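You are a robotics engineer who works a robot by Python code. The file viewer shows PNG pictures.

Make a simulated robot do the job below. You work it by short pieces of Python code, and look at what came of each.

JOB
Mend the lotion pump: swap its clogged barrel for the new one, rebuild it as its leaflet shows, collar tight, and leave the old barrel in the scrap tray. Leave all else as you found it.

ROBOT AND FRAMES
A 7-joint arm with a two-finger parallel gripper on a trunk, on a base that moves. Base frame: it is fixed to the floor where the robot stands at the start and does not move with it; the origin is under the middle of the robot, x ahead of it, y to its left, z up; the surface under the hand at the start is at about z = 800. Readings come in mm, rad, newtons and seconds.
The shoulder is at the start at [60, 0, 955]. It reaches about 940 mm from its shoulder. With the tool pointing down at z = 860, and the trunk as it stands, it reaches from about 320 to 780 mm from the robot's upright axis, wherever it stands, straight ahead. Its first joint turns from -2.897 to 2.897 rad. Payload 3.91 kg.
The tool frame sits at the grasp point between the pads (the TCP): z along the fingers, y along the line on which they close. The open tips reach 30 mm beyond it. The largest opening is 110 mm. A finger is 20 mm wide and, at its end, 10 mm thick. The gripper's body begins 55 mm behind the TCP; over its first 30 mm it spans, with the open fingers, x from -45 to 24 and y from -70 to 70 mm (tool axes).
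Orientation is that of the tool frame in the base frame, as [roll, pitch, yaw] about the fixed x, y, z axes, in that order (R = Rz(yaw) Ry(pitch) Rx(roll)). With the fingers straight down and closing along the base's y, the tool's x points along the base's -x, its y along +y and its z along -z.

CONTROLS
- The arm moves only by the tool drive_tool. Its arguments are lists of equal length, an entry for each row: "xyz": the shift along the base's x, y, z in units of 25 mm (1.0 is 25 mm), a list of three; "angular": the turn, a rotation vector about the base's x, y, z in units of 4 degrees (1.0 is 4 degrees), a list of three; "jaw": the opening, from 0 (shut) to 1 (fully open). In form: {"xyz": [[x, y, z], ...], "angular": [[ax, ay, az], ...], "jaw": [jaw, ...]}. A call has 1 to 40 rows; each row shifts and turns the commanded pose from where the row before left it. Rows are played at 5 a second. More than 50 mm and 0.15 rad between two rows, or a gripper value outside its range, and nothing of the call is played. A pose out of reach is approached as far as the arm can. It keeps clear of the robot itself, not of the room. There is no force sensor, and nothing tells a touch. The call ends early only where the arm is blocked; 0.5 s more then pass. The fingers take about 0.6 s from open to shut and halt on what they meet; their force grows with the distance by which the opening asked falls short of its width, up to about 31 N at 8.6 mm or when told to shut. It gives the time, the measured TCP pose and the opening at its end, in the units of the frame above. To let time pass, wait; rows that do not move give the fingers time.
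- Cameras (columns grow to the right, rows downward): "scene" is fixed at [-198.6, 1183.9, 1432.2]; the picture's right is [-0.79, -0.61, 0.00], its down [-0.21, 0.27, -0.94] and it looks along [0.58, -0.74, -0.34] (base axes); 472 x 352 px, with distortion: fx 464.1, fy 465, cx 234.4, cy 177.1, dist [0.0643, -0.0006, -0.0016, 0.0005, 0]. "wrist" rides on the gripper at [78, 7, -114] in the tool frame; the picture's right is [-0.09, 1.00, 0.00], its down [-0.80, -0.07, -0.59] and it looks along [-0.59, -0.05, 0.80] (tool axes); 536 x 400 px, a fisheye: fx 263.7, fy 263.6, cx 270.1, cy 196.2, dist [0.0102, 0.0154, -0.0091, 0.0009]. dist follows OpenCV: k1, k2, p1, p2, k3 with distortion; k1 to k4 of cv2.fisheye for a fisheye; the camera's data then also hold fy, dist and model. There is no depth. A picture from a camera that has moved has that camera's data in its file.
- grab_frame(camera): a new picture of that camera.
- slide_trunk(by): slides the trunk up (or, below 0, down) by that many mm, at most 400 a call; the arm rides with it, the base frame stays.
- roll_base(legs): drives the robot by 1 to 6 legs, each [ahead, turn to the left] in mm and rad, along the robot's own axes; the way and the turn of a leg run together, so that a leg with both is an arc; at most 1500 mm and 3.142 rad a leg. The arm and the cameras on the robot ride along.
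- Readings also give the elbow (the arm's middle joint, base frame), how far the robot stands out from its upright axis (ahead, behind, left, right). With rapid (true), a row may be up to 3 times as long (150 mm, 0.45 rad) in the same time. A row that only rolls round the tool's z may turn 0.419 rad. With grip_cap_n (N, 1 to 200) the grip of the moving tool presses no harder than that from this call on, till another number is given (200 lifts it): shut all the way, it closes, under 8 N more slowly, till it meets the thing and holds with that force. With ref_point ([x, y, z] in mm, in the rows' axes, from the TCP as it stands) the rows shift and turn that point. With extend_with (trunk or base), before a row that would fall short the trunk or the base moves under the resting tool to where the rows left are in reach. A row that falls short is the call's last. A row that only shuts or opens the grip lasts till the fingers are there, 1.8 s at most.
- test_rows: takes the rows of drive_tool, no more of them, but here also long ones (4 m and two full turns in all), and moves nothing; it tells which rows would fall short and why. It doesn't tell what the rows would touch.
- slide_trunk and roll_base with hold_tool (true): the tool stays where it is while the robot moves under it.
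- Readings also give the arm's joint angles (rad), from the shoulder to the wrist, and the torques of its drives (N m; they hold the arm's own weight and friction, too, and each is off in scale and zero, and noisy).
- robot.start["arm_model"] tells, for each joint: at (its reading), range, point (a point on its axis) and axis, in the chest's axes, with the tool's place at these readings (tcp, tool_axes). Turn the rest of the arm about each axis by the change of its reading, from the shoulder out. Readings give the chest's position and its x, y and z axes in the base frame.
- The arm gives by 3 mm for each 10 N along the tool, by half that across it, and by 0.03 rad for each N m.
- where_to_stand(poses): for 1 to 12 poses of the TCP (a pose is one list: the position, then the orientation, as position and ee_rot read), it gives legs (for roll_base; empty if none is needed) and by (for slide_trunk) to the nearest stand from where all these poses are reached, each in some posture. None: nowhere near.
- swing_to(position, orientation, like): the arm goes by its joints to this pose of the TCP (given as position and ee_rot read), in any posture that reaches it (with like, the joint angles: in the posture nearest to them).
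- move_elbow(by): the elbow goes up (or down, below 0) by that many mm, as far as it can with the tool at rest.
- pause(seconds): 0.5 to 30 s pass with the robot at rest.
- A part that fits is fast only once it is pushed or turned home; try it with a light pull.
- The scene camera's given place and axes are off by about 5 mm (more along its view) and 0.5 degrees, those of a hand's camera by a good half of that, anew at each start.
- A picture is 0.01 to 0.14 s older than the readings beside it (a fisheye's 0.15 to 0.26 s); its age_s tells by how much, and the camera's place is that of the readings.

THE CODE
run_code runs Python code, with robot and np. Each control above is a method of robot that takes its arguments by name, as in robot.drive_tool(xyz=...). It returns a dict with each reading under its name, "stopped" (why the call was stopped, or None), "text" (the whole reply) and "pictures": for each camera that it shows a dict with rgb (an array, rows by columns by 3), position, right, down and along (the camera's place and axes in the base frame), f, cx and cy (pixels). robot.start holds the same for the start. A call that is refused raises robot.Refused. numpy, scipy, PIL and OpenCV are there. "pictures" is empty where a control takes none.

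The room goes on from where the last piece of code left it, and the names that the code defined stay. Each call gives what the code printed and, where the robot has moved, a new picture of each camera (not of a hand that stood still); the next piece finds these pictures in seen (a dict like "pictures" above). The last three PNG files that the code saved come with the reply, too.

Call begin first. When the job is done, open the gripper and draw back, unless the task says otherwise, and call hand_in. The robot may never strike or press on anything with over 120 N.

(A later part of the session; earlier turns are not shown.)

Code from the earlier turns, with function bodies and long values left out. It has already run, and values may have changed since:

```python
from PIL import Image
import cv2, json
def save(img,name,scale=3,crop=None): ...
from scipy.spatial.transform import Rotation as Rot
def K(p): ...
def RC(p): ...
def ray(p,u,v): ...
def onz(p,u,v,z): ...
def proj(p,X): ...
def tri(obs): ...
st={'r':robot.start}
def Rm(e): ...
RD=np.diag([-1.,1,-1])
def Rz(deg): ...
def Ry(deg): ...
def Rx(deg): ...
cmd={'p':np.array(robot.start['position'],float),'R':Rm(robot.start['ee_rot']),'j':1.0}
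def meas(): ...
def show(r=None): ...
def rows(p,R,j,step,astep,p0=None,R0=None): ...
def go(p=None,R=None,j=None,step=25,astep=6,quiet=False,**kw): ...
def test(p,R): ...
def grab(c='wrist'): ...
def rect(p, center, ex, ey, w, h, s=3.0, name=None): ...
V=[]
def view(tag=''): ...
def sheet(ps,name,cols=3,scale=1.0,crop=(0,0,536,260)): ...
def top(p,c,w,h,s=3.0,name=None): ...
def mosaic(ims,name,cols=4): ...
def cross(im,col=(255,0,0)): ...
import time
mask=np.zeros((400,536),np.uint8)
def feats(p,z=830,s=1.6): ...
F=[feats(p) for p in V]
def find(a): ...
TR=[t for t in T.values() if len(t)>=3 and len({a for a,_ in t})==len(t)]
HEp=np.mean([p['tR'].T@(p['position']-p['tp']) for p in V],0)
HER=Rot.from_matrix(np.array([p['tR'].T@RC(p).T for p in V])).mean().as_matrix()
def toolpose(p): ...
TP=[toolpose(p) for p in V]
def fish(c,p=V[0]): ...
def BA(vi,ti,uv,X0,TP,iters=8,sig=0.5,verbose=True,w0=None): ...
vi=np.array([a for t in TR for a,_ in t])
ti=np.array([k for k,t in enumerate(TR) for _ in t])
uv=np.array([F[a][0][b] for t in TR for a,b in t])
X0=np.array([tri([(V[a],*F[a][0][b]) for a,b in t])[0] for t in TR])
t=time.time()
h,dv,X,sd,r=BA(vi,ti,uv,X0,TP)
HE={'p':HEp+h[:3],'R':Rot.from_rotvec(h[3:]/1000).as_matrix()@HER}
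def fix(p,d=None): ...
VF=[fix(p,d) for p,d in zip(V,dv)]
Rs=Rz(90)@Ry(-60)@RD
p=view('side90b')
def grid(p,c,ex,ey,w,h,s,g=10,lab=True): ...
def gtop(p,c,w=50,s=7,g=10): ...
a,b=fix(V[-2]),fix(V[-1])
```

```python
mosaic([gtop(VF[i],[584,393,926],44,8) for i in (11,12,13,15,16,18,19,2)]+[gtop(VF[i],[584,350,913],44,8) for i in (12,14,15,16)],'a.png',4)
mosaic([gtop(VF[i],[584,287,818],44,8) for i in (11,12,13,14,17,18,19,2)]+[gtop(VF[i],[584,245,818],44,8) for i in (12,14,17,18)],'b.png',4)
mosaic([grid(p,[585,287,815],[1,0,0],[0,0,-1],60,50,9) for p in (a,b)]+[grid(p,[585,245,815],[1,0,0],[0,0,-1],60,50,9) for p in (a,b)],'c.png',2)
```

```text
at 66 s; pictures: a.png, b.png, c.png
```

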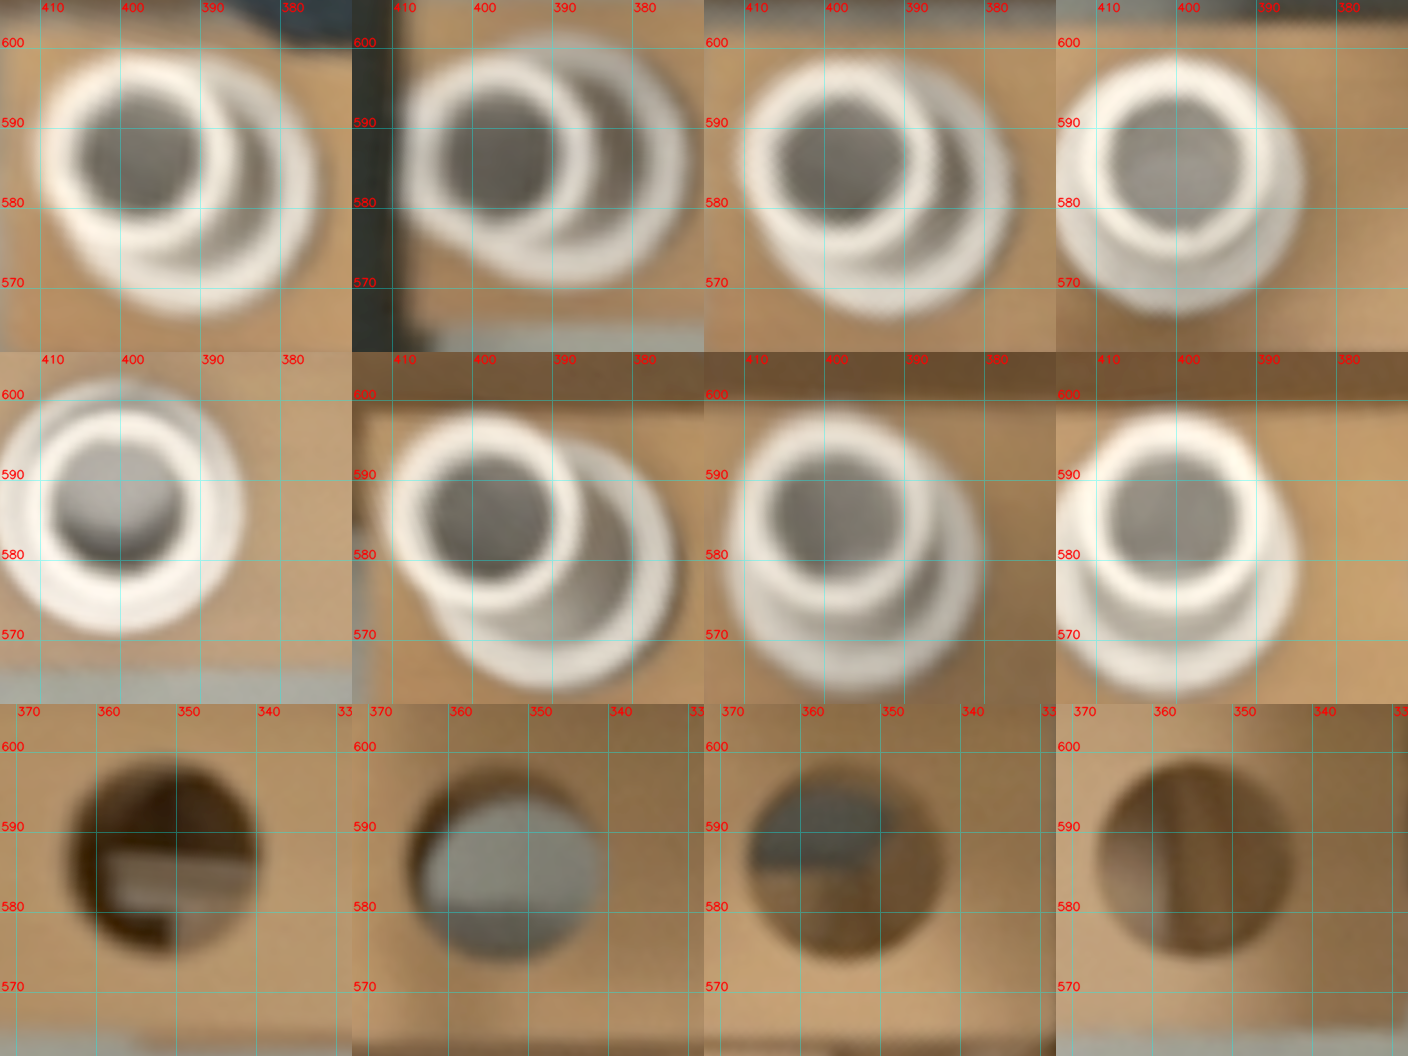

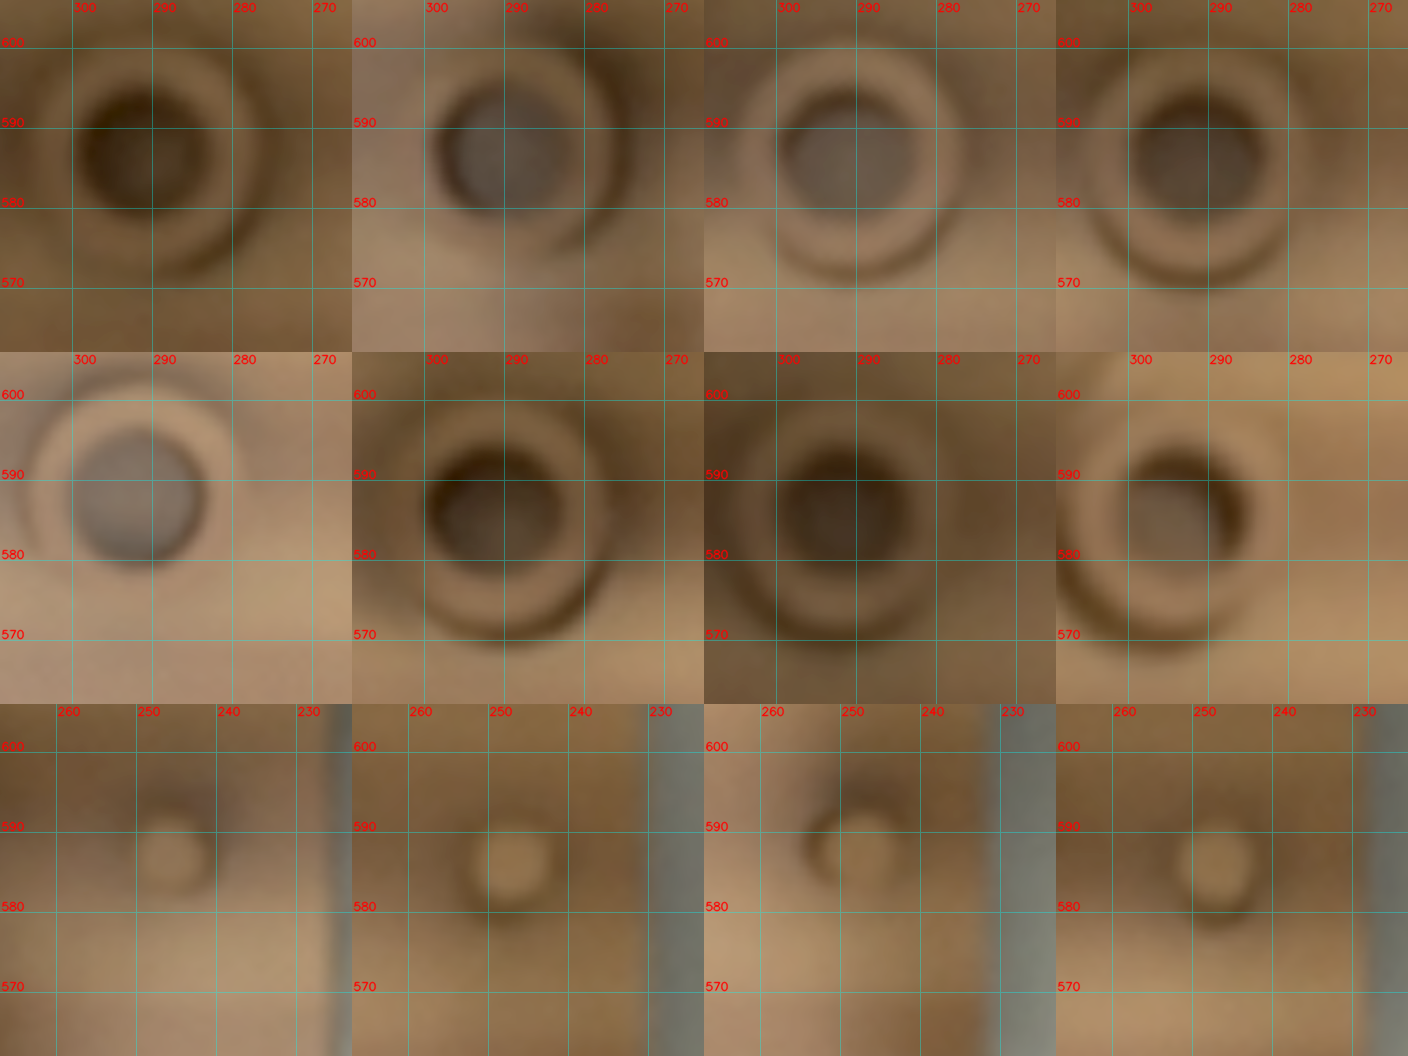

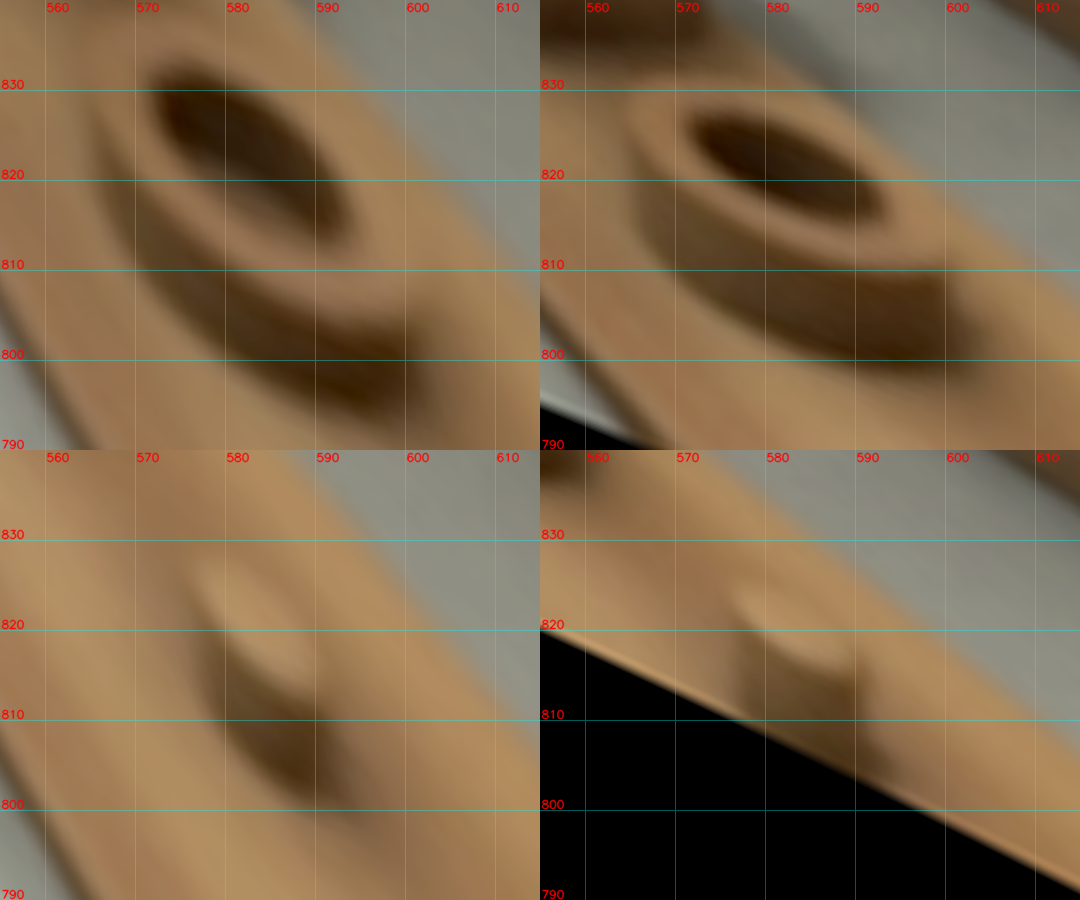

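```python
go([418,200,1080],Rz(90)@Ry(-20)@RD,quiet=True)
go([480,200,1050],RD,quiet=True)
def jaw(w,n=2,**kw):
    j=float(np.clip(w/110,0,1))
    r=robot.drive_tool(xyz=[[0,0,0]]*n,angular=[[0,0,0]]*n,jaw=[j]*n,**kw); st['r']=r; cmd['j']=j
    print('jaw',w,'->',r['grip_width'],r['stopped']); return r
def toolcam(p):
    q=dict(p); q['position']=HE['p']; q['right'],q['down'],q['along']=HE['R'].T; return q
FJ=[]
for w in (50,26,12,0):
    jaw(w,4); FJ.append(view(f'jaw{w}'))
ims=[]
for p in FJ:
    q=toolcam(p); im=cv2.resize(p['rgb'],None,fx=4,fy=4,interpolation=cv2.INTER_CUBIC); im=(255*(im/255.)**0.6).astype(np.uint8)
    for sy in (-1,1):
        for x in (-10,10):
            for z in (-30,0,10,20,30):
                u=(proj(q,[x,sy*p['w']/2,z])[0]+.5)*4-.5; cv2.circle(im,(int(u[0]),int(u[1])),2,(255,0,0) if x>0 else (0,255,0),-1)
    ims.append(im[440:960,720:1440])
mosaic(ims,'a.png',2)
jaw(110,3)
```

```text
jaw 50 -> 49.5 None
jaw 26 -> 25.5 None
jaw 12 -> 11.3 None
jaw 0 -> 0.1 None
jaw 110 -> 110.0 None
at 78 s; pictures: scene, wrist, a.png
```

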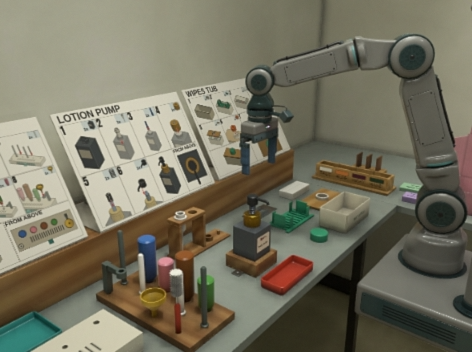

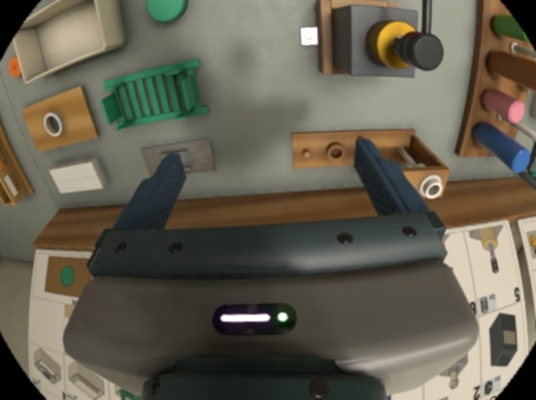

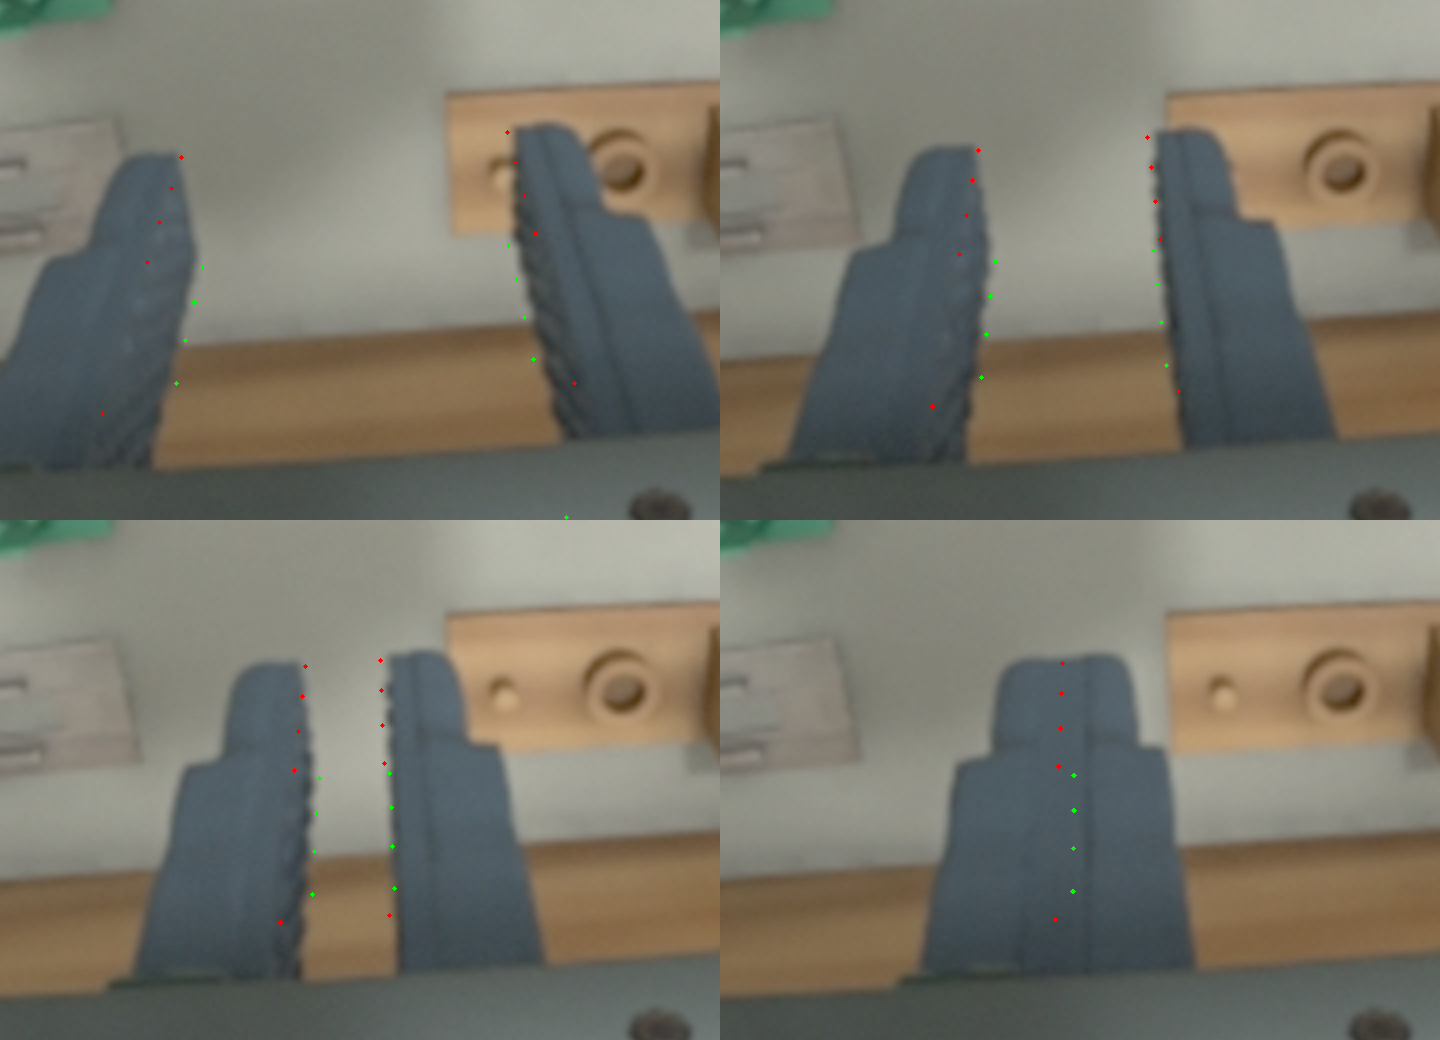

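```python
from scipy.ndimage import map_coordinates, gaussian_filter1d
def gray(p):
    if 'g' not in p: p['g']=(p['rgb'].astype(np.float32)/255).mean(2)
    return p['g']
def circfit(p,c,r,sign,rng=2.5,ang=None,ch=None,iters=3,usemask=True,fixr=False):
    # fit a horizontal circle (in p's frame) in plane z=c[2]; sign=+1: brighter outside, -1: darker outside, 0: either
    g=gray(p) if ch is None else ch
    c=np.array(c,float).copy()
    a=np.radians(np.arange(0,360,6)) if ang is None else np.radians(ang)
    n=np.stack([np.cos(a),np.sin(a),0*a],1); s=np.arange(-rng,rng+.01,0.1)
    for it in range(iters):
        X=c+n[:,None,:]*(r+s)[None,:,None]; uv=proj(p,X.reshape(-1,3))
        v=map_coordinates(g,[uv[:,1],uv[:,0]],order=1,mode='nearest').reshape(len(a),-1)
        ok=np.ones(len(a),bool)
        if usemask: ok=(map_coordinates(mask,[uv[:,1],uv[:,0]],order=0).reshape(len(a),-1)>0).all(1)
        d=gaussian_filter1d(v,4,axis=1,order=1,mode='nearest'); d=d*sign if sign else abs(d)
        k=d.argmax(1); w=d.max(1); ok&=(k>1)&(k<len(s)-2)&(w>0)
        if ok.sum()<0.6*len(a): return None
        A=np.c_[n[:,:2],np.ones(len(a))*(0 if fixr else 1)]; w=np.minimum(w/np.median(w[ok]),1)*ok; ww=w.copy()
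        for _ in range(4):
            x=np.linalg.lstsq(A*ww[:,None],s[k]*ww,rcond=None)[0]; e=s[k]-A@x; ww=w/np.sqrt(1+(e/0.3)**2)
        c[:2]+=x[:2]; r+=x[2]
    return c,r,float(np.median(abs(e[ok])))
CIR={'bar':([586.3,399.5,923],8.3,1),'hole':([586.3,354,909],12.3,1),'cup':([587,291.5,818],8.4,1)}
VA=VF+[fix(V[20]),fix(V[21])]
OBS={}
for k,(c,r_,sg) in CIR.items():
    OBS[k]=[]
    for i,p in enumerate(VA[:20]):
        f=circfit(p,c,r_,sg)
        if f and f[2]<0.3: OBS[k].append((i,proj(p,f[0])[0])); print(k,i,f[0][:2],round(f[1],2),round(f[2],2))
    print(k,tri([(VA[i],*u) for i,u in OBS[k]]))
```

```text
bar 1 [587.02 400.26] 8.03 0.11
bar 2 [587.13 400.28] 8.33 0.09
bar 3 [586.82 400.01] 8.36 0.11
bar 7 [587.35 399.57] 8.09 0.11
bar 10 [587.15 399.22] 7.91 0.23
bar 11 [587.85 399.62] 8.09 0.11
bar 13 [586.86 399.63] 8.23 0.11
bar 15 [586.55 400.13] 8.54 0.1
bar 16 [586.55 400.17] 8.61 0.11
bar 18 [587.11 400.44] 8.21 0.1
bar 19 [587.28 399.31] 8.31 0.11
bar (array([587.17, 399.94, 922.75]), [0.3, 0.3, 0.2, 0.3, 0.6, 0.8, 0.2, 0.6, 0.7, 0.6, 0.6])
hole 2 [588.13 354.01] 12.5 0.1
hole 3 [587.74 353.8 ] 12.58 0.19
hole 7 [588.03 354.13] 12.36 0.1
hole 10 [587.65 353.87] 12.43 0.19
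hole 11 [588.41 354.13] 12.41 0.12
hole 12 [586.89 353.99] 12.24 0.12
hole 13 [587.58 353.82] 12.54 0.1
hole 14 [587.71 353.87] 12.51 0.12
hole 15 [587.38 353.62] 12.59 0.09
hole 16 [586.38 353.79] 12.59 0.09
hole (array([587.27, 353.75, 909.87]), [0.6, 0.1, 0.4, 0.2, 0.8, 0.5, 0.2, 0.1, 0.1, 0.9])
cup 0 [584.5  291.77] 8.38 0.28
cup 1 [584.75 292.98] 8.24 0.24
cup 2 [585.55 293.39] 8.43 0.23
cup 3 [585.87 292.59] 8.46 0.21
cup 4 [585.33 292.56] 8.25 0.19
cup 5 [585.26 290.69] 8.05 0.25
cup 6 [585.81 290.48] 8.46 0.25
cup 7 [586.59 290.88] 8.65 0.21
cup 10 [585.88 290.93] 8.61 0.2
cup 11 [586.81 291.02] 8.3 0.15
cup 12 [587.1  290.11] 8.79 0.19
cup 13 [586.66 291.04] 8.66 0.1
cup 14 [586.27 291.24] 8.45 0.19
cup 16 [586.97 293.01] 8.61 0.24
cup 17 [587.79 291.89] 8.89 0.11
cup 18 [586.09 291.12] 8.48 0.11
cup 19 [586.11 291.61] 8.23 0.1
cup (array([587.59, 291.48, 813.91]), [0.1, 0.4, 0.5, 0.2, 0.5, 0.5, 0.2, 0.1, 0.1, 0.4, 0.5, 0.2, 0.5, 0.7, 0.1, 0.1, 0.4])
at 78 s; pictures: none, as the robot has not moved
```

```python
# side-view observations read off the gridded ortho pictures
a,b=VA[20],VA[21]
side={'bar':[(20,proj(a,[584.0,395,926.3])[0]),(21,proj(b,[584.0,395,926.3])[0])],
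      'cup':[(20,proj(a,[582.8,287,822.3])[0]),(21,proj(b,[582.5,287,821.3])[0])],
      'hole':[(20,proj(a,[617,395,889.0])[0])]}
for k in ('bar','cup'):
    Xt=tri([(VA[i],*u) for i,u in OBS[k]])[0]
    for i,u in side[k]:
        o,d=ray(VA[i],*u); t_=((Xt-o)[:2]@d[:2])/(d[:2]@d[:2]); print(k,i,o+t_*d-Xt)
print(np.sort(X[:,2]).round())
```

```text
bar 20 [-0.19  0.11  1.37]
bar 21 [-0.23  0.13  2.79]
cup 20 [-0.34  0.32  2.44]
cup 21 [-0.58  0.53  3.46]
[788. 790. 793. 794. 795. 796. 796. 796. 797. 798. 798. 799. 799. 799.
 799. 799. 800. 800. 800. 801. 801. 801. 801. 801. 801. 802. 802. 802.
 802. 802. 802. 802. 802. 802. 802. 802. 803. 803. 803. 803. 803. 803.
 803. 803. 803. 804. 804. 804. 804. 804. 804. 804. 805. 805. 805. 805.
 806. 806. 806. 806. 806. 806. 806. 806. 807. 807. 808. 809. 810. 811.
 811. 813. 813. 814. 814. 814. 814. 816. 816. 817. 817. 818. 818. 818.
 819. 820. 820. 821. 821. 824. 830. 831. 832. 833. 835. 836. 849. 852.
 856. 866. 885. 887. 887. 889. 901. 901. 908. 910. 923. 926. 928. 929.
 929. 929. 929. 929. 930. 930. 932. 932. 932. 934. 936. 939. 942. 943.
 947. 964. 969. 977. 982.]
at 78 s; pictures: none, as the robot has not moved
```

```python
vi2,ti2,uv2,X2=list(vi),list(ti),list(uv),list(X)
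for k in ('bar','cup','hole'):
    for rep in range(3):
        X2.append(tri([(VA[i],*u) for i,u in OBS[k]])[0])
        for i,u in OBS[k]+(side[k] if k!='hole' else []): vi2.append(i);ti2.append(len(X2)-1);uv2.append(u)
TP2=[toolpose(p) for p in V[:22]]
h,dv,Xn,sd,r=BA(np.array(vi2),np.array(ti2),np.array(uv2),np.array(X2),TP2,iters=10,verbose=False)
print(h,sd,Xn[-9::3],dv[20:])
HE={'p':HEp+h[:3],'R':Rot.from_rotvec(h[3:]/1000).as_matrix()@HER}
q=toolcam(FJ[1]); print(proj(q,[[10,-12.75,30],[10,12.75,30]]), (np.array([[978-720+720,146+440],[1157-720+720,131+440]])+.5)/4-.5)
```

```text
[ 0.04  1.87 -2.35 -0.46 -3.19 -3.38] [0.33 0.28 0.74 0.69 0.87 1.52] [[587.1  399.54 925.88]
 [587.46 291.39 817.08]
 [587.17 353.52 913.15]] [[-0.21  0.1   0.04  0.34  0.37  0.26]
 [-0.31  0.09 -0.37 -0.35  0.94  0.47]]
[[244.2  144.74]
 [285.95 141.43]] [[244.12 146.12]
 [288.88 142.38]]
at 78 s; pictures: none, as the robot has not moved
```

```python
VA=[fix(p,d) for p,d in zip(V[:22],dv)]
def multi(c,r_,sg,views,rng=2.0,tol=0.3,pr=False,**kw):
    o=[]
    for p in views:
        f=circfit(p,c,r_,sg,rng=rng,**kw)
        if f and f[2]<tol:
            o.append((p,*proj(p,f[0])[0]))
            if pr: print(p['tag'],f)
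    return tri(o)
print('head',multi([417,316,990],13,1,[VA[i] for i in (0,1,2,5,6,7,8,9,10)],pr=True))
print('peg',multi([587.5,247.5,817],4.7,-1,[VA[i] for i in (0,3,4,6,10,11,12,13,14,17,18,19)],pr=True))
mosaic([gtop(VA[i],[417,316,943],60,6) for i in (3,4,9,10)]+[gtop(VA[i],[417,316,910],90,4) for i in (3,4,9,10)],'a.png',4)
Image.fromarray(grid(VA[10],[450,290,800],[0,-1,0],[-1,0,0],420,400,3,20)).save('b.png')
mosaic([grid(p,[410,316,945],[1,0,0],[0,0,-1],110,120,7) for p in VA[20:22]],'c.png',2)
```

```text
yaw0 (array([417.26, 315.95, 990.  ]), np.float64(13.729063333872947), 0.11700242025020621)
yaw-45 (array([417.57, 315.93, 990.  ]), np.float64(13.76218996152554), 0.10368053297236893)
yaw-90 (array([417.49, 316.12, 990.  ]), np.float64(13.778986347866729), 0.15688708816638663)
yaw45 (array([416.9 , 316.14, 990.  ]), np.float64(13.744673051072377), 0.17930254518630487)
yaw90 (array([417.  , 316.07, 990.  ]), np.float64(13.927348974928307), 0.10641622167487208)
yaw135 (array([416.91, 316.3 , 990.  ]), np.float64(14.047429338136578), 0.23864716326016025)
yaw180 (array([416.47, 316.18, 990.  ]), np.float64(14.075195582991837), 0.27058073316760944)
yaw100 (array([417.06, 315.49, 990.  ]), np.float64(14.027689584973485), 0.1669551345772655)
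head (array([417.09, 316.  , 990.26]), [0.1, 0.4, 0.5, 0.3, 0.1, 0.2, 0.4, 0.6])
yaw0 (array([586.29, 246.61, 817.  ]), np.float64(3.594197430522246), 0.2924175742122729)
yaw-90 (array([587.08, 246.44, 817.  ]), np.float64(3.92461086180554), 0.265430329581978)
yaw-30 (array([587.06, 246.29, 817.  ]), np.float64(3.7746872827195648), 0.1791458217832531)
yaw90 (array([587.69, 246.36, 817.  ]), np.float64(4.006999633866005), 0.2134919749879401)
yaw100 (array([587.22, 246.38, 817.  ]), np.float64(4.101612525661743), 0.11442730845950824)
rack90 (array([587.17, 246.96, 817.  ]), np.float64(4.496827241417561), 0.21071014832999946)
rack90 (array([587.71, 246.48, 817.  ]), np.float64(3.731177153747782), 0.19732867966302373)
rack45 (array([587.3 , 246.25, 817.  ]), np.float64(4.179586607900634), 0.19143311386287037)
rack0 (array([587.45, 246.48, 817.  ]), np.float64(4.3596563870260665), 0.1180939791583066)
rack-90 (array([587.87, 246.52, 817.  ]), np.float64(4.128083885932242), 0.2101357967522575)
rack0 (array([587.33, 246.89, 817.  ]), np.float64(4.379887599176914), 0.1954016474392253)
rack0 (array([586.59, 246.27, 817.  ]), np.float64(3.9493987174983665), 0.21340914188961316)
peg (array([587.52, 246.4 , 816.2 ]), [0.5, 0.3, 0.3, 0.5, 0.0, 0.6, 0.3, 0.2, 0.2, 0.3, 0.5, 0.7])
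at 78 s; pictures: a.png, b.png, c.png
```

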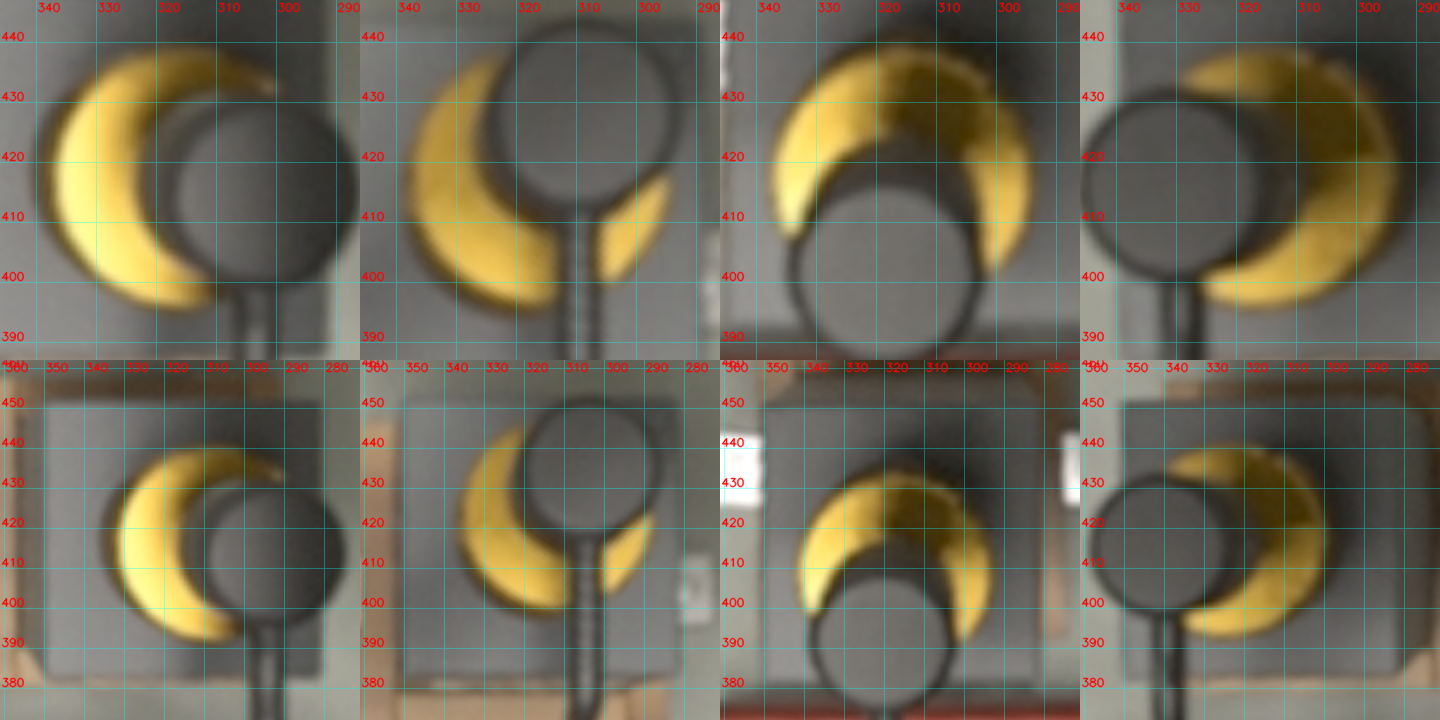

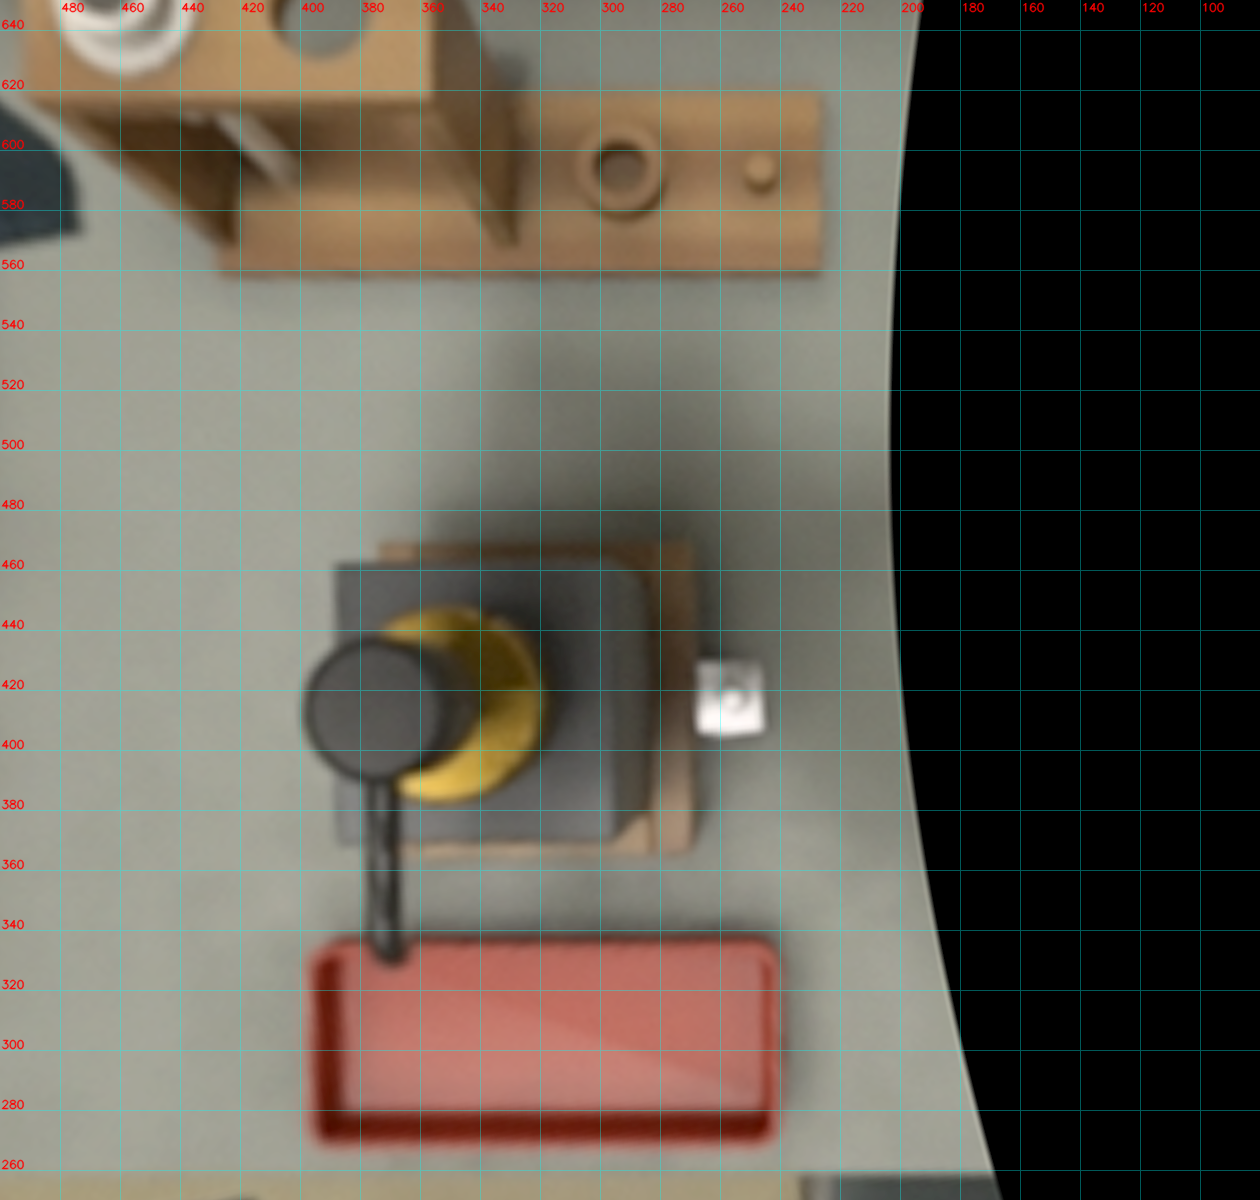

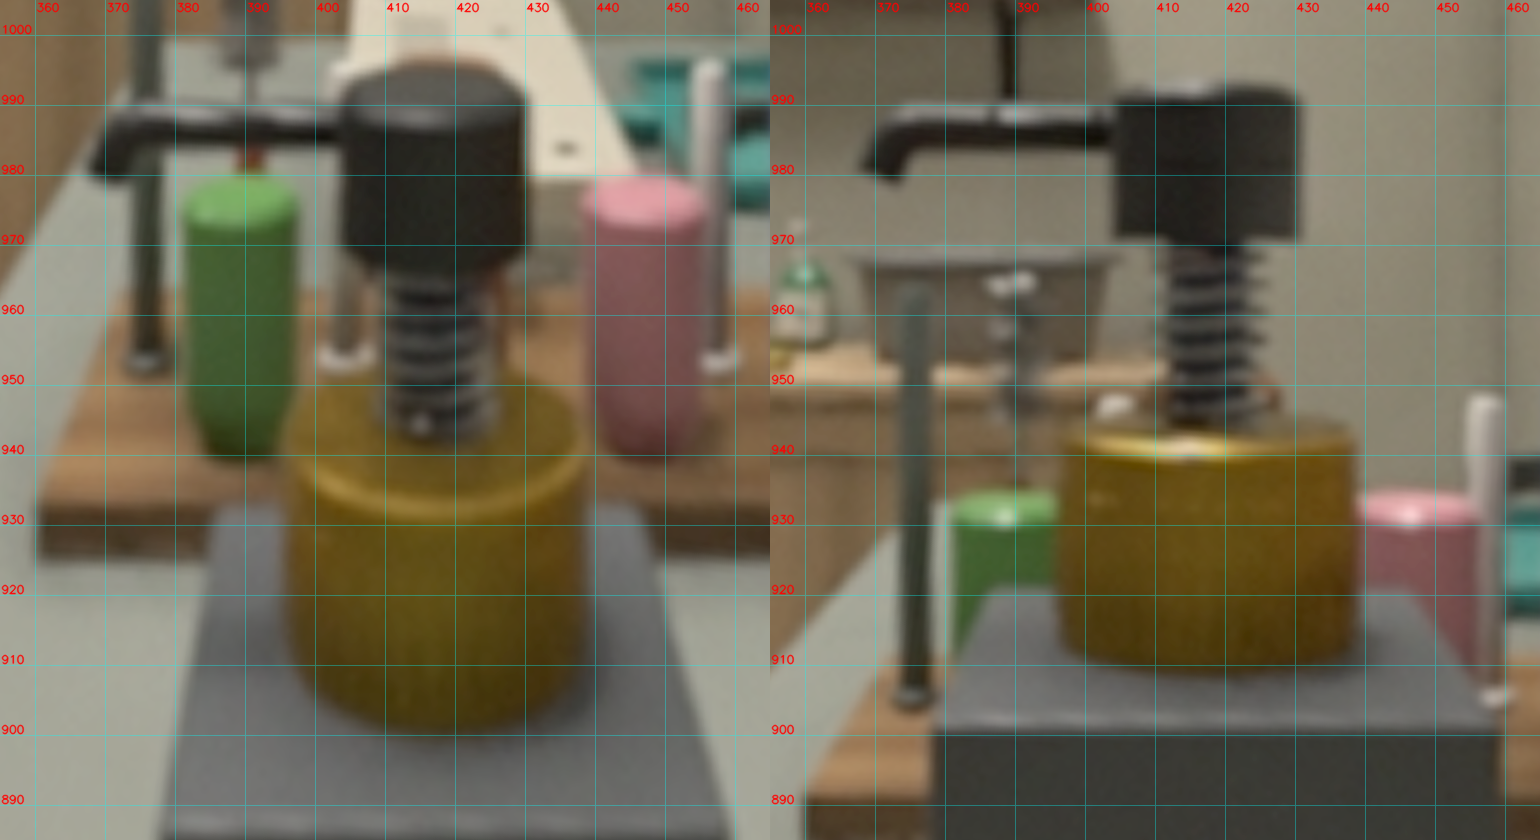

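```python
PA=np.array([417.1,316.0]);BAR=np.array([587.1,399.5]);CUP=np.array([587.45,291.4]);PEG=np.array([587.5,246.4])
def rv(Ra,Rb): return np.degrees(Rot.from_matrix(Ra@Rb.T).as_rotvec())
print(np.mean([p['Tp']-p['cp'] for p in VA],0),np.std([p['Tp']-p['cp'] for p in VA],0),np.mean([rv(p['TR'],p['cR']) for p in VA],0),np.std([rv(p['TR'],p['cR']) for p in VA],0))
def look(tag='',wait=0.5):
    if wait: st['r']=robot.pause(seconds=wait)
    p=fix(view(tag)); V[-1]=p if False else V[-1]; return p
go([PA[0],PA[1],1050],RD,j=46/110)
for d in ([0,0,0],[0,0,-10],[0,0,-10],[1,0,0],[1,0,0],[-1,0,0],[-1,0,0],[0,1,0],[0,1,0],[0,-1,0],[0,-1,0]):
    go(cmd['p']+d,quiet=True); p=look()
    f=circfit(p,[417.1,316,991],13.5,1,rng=2.5,usemask=False,ang=np.r_[-100:101:5])
    print(d,p['Tp']-p['cp'],rv(p['TR'],RD),'vis',p['Tp'][:2]-(f[0][:2]-PA),round(f[1],2),round(f[2],2))
save(p['rgb'],'a.png',4,(160,40,380,240))
```

```text
[ 0.   -1.16 -0.62] [1.12 0.71 0.97] [-0.04 -0.03  0.  ] [0.11 0.1  0.13]
t 79.3 pos [418.0, 314.7, 1047.3] rot [-3.14, 0.001, 3.14] w 46.4 stop None
  q [-0.475, 0.258, 0.305, 1.606, -0.082, 1.29, 0.796] tau [0.24, -10.7, 0.78, -6.84, 0.15, -0.02, -0.03]
  err [ 0.9 -1.3 -2.7] [-0.09 -0.06 -0.09]
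[0, 0, 0] [ 0.55 -1.91 -2.28] [ 0.01  0.01 -0.14] vis [418.11 314.42] 13.7 0.05
[0, 0, -10] [ 1.36 -1.94 -2.3 ] [-0.08  0.04 -0.12] vis [418.27 314.77] 13.67 0.01
[0, 0, -10] [ 1.34 -1.25 -1.68] [-0.1   0.02 -0.1 ] vis [417.86 313.6 ] 13.73 0.1
[1, 0, 0] [ 0.75 -0.55 -0.86] [ 0.01  0.04 -0.09] vis [418.85 314.46] 13.66 0.01
[1, 0, 0] [ 1.17 -2.06 -1.66] [-0.02  0.01 -0.09] vis [420.56 314.4 ] 13.68 0.09
[-1, 0, 0] [-0.28 -0.42 -0.75] [-0.05  0.   -0.13] vis [418.6  314.87] 13.76 0.08
[-1, 0, 0] [-0.26 -0.74 -1.37] [-0.01  0.05 -0.09] vis [417.42 315.19] 13.68 0.05
[0, 1, 0] [-0.21 -1.74 -1.42] [-0.01  0.05 -0.09] vis [417.51 315.13] 13.68 0.01
[0, 1, 0] [ 0.31 -1.24 -1.02] [ 0.    0.01 -0.07] vis [417.38 316.86] 13.73 0.09
[0, -1, 0] [ 0.15 -0.26 -2.17] [-0.02  0.02 -0.05] vis [417.13 316.25] 13.62 0.01
[0, -1, 0] [-0.51 -0.51 -1.88] [ 0.    0.02 -0.13] vis [416.74 314.99] 13.69 0.01
at 90 s; pictures: scene, wrist, a.png
```

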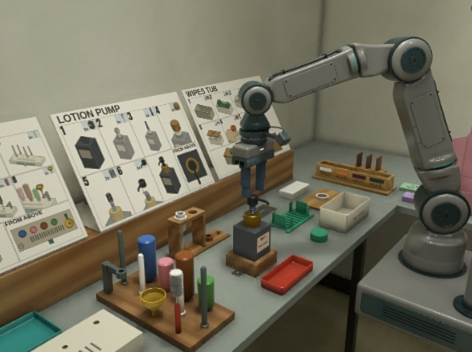

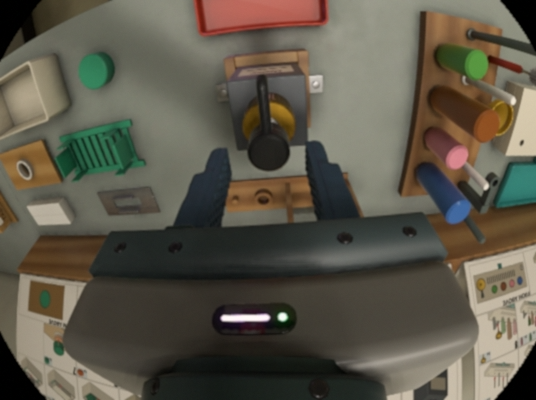

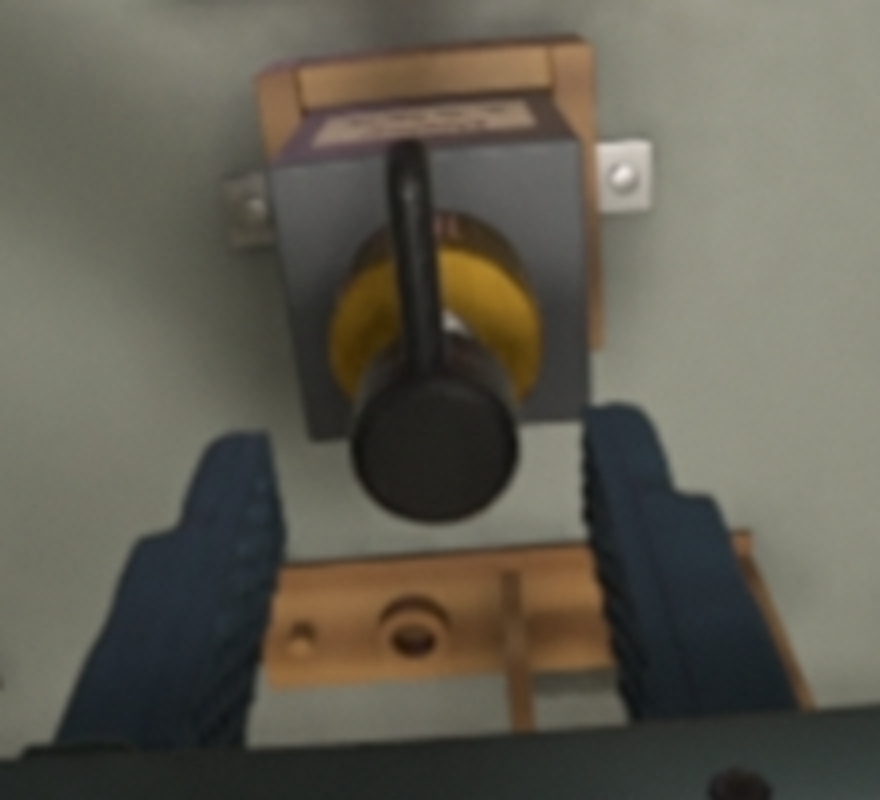

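```python
off=np.array([0.2,-1.1,-1.5])
def mv(p,R=None,**kw):
    kw.setdefault('quiet',True); return go(np.array(p,float)-off,R,**kw)
def fine(p,R=None,tol=0.6,n=3,gain=0.7,tag='',**kw):
    global off
    p=np.array(p,float)
    for i in range(n):
        mv(p,R,**kw); v=look(tag); e=v['Tp']-p
        print('  fine err',e,'rot',rv(v['TR'],cmd['R']))
        if np.all(abs(e[:2])<tol) and abs(e[2])<1.0: break
        off=off+gain*e
        if i==n-1: mv(p,R,**kw); v=look(tag); print('  last err',v['Tp']-p)
    return v
def wz(p,name,crop=(170,50,370,230),s=4,gam=0.75):
    x0,y0,x1,y1=crop; a=cv2.resize(p['rgb'][y0:y1,x0:x1],None,fx=s,fy=s,interpolation=cv2.INTER_CUBIC); a=(255*(a/255.)**gam).astype(np.uint8)
    if name: Image.fromarray(a).save(name)
    return a
def sz(name=None,crop=(160,160,330,300),s=5):
    return wz(grab('scene'),name,crop,s)
H0=fine([*PA,1002],RD,step=8)
jaw(30,3); jaw(0,5); H1=look('headgrip'); show()
mv([*PA,1008],step=1.5); H2=look(); show()
mosaic([wz(p,None,s=3) for p in (H0,H1,H2)],'a.png',3); sz('b.png');
```

```text
fine err [0.38 0.51 0.53] rot [-0.08  0.05 -0.12]
jaw 30 -> 30.4 None
jaw 0 -> 26.9 None
t 94.2 pos [416.9, 317.2, 1002.7] rot [-3.14, -0.001, 3.14] w 26.9 stop None
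  q [-0.482, 0.29, 0.302, 1.696, -0.093, 1.171, 0.808] tau [-0.22, -10.71, 0.73, -6.54, 0.09, 0.06, 0.03]
t 95.8 pos [418.1, 316.0, 1006.0] rot [-3.14, -0.001, 3.14] w 26.9 stop None
  q [-0.48, 0.286, 0.3, 1.689, -0.093, 1.182, 0.806] tau [-0.61, -12.63, 1.32, -8.43, 0.15, -0.08, 0.01]
at 96 s; pictures: scene, wrist, a.png, b.png
```

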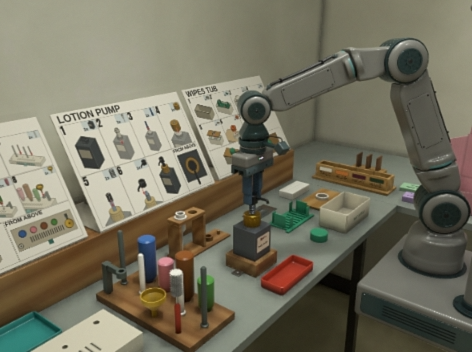

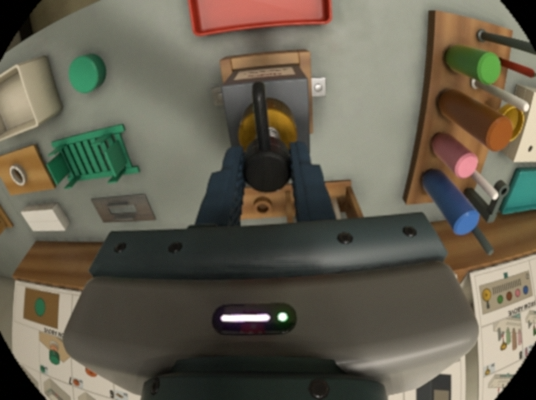

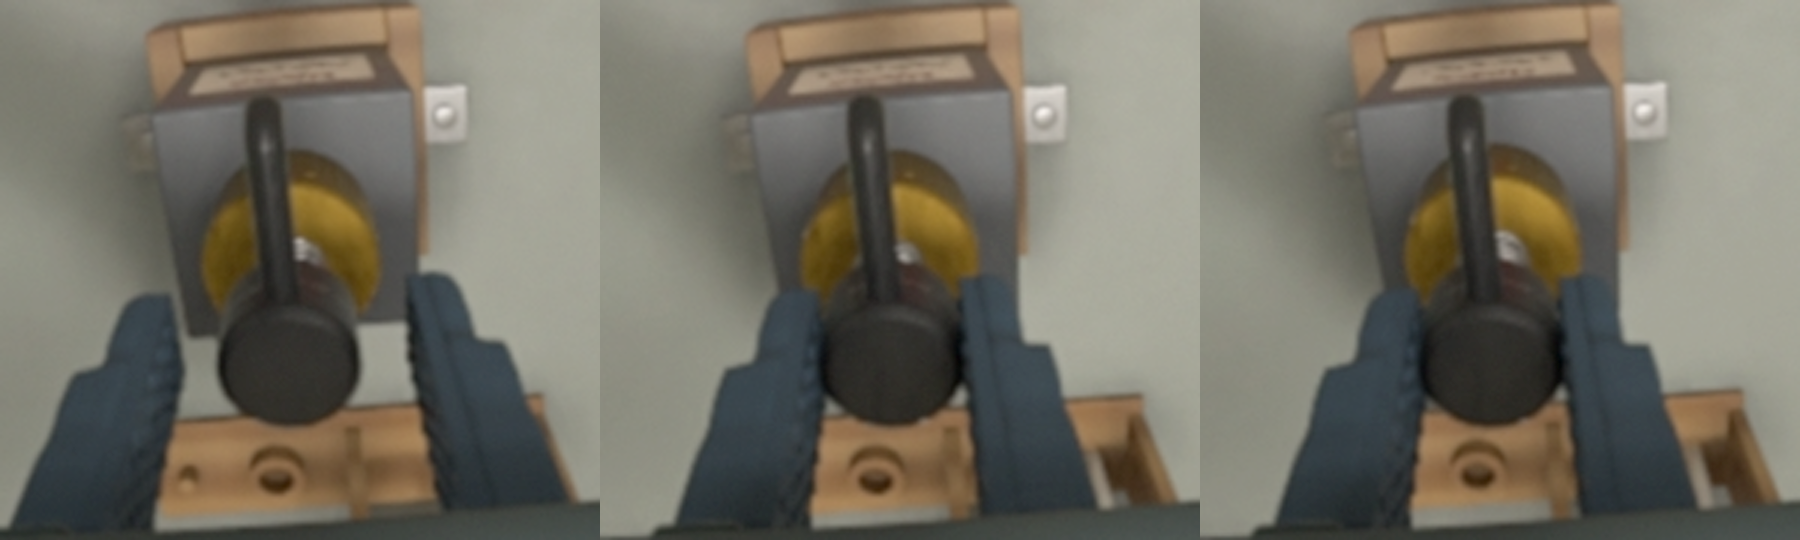

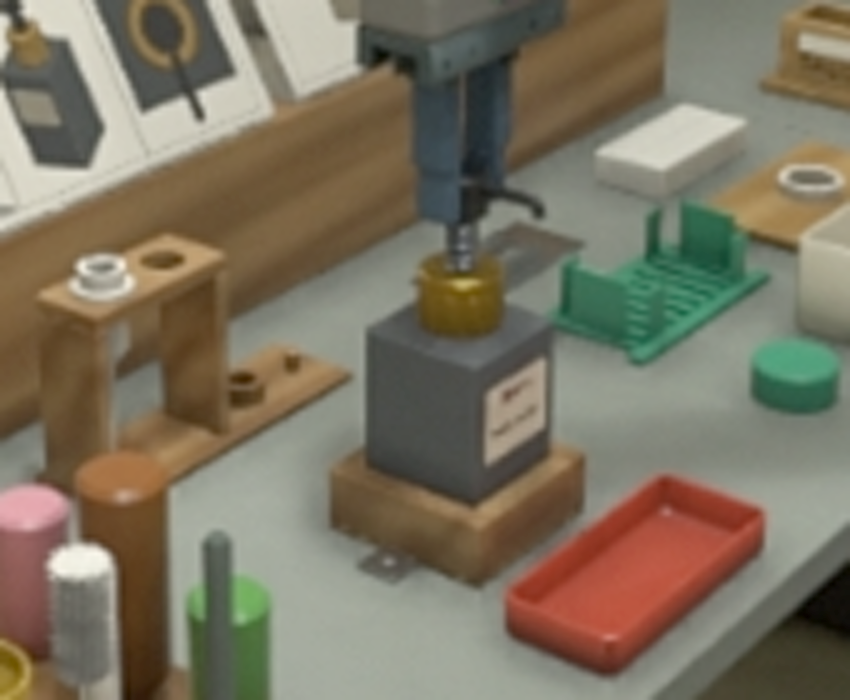

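```python
ims=[];ss=[]
for z in (1011,1014,1018):
    mv([*PA,z],step=1.5); p=look(); print(z,p['Tp'],st['r']['joint torques'],p['w']); ims.append(wz(p,None,s=3)); ss.append(sz(None,(215,180,295,290),6))
mosaic(ims,'a.png',3);mosaic(ss,'b.png',3)
```

```text
1011 [ 417.65  315.68 1008.96] [-0.29, -12.45, 1.11, -7.93, 0.17, 0.21, -0.02] 26.9
1014 [ 417.28  316.47 1014.71] [-0.42, -10.5, 0.89, -7.02, 0.1, 0.01, 0.05] 26.9
1018 [ 417.13  316.85 1018.66] [-0.14, -10.47, 0.81, -6.88, 0.11, 0.06, -0.02] 26.9
at 100 s; pictures: scene, wrist, a.png, b.png
```

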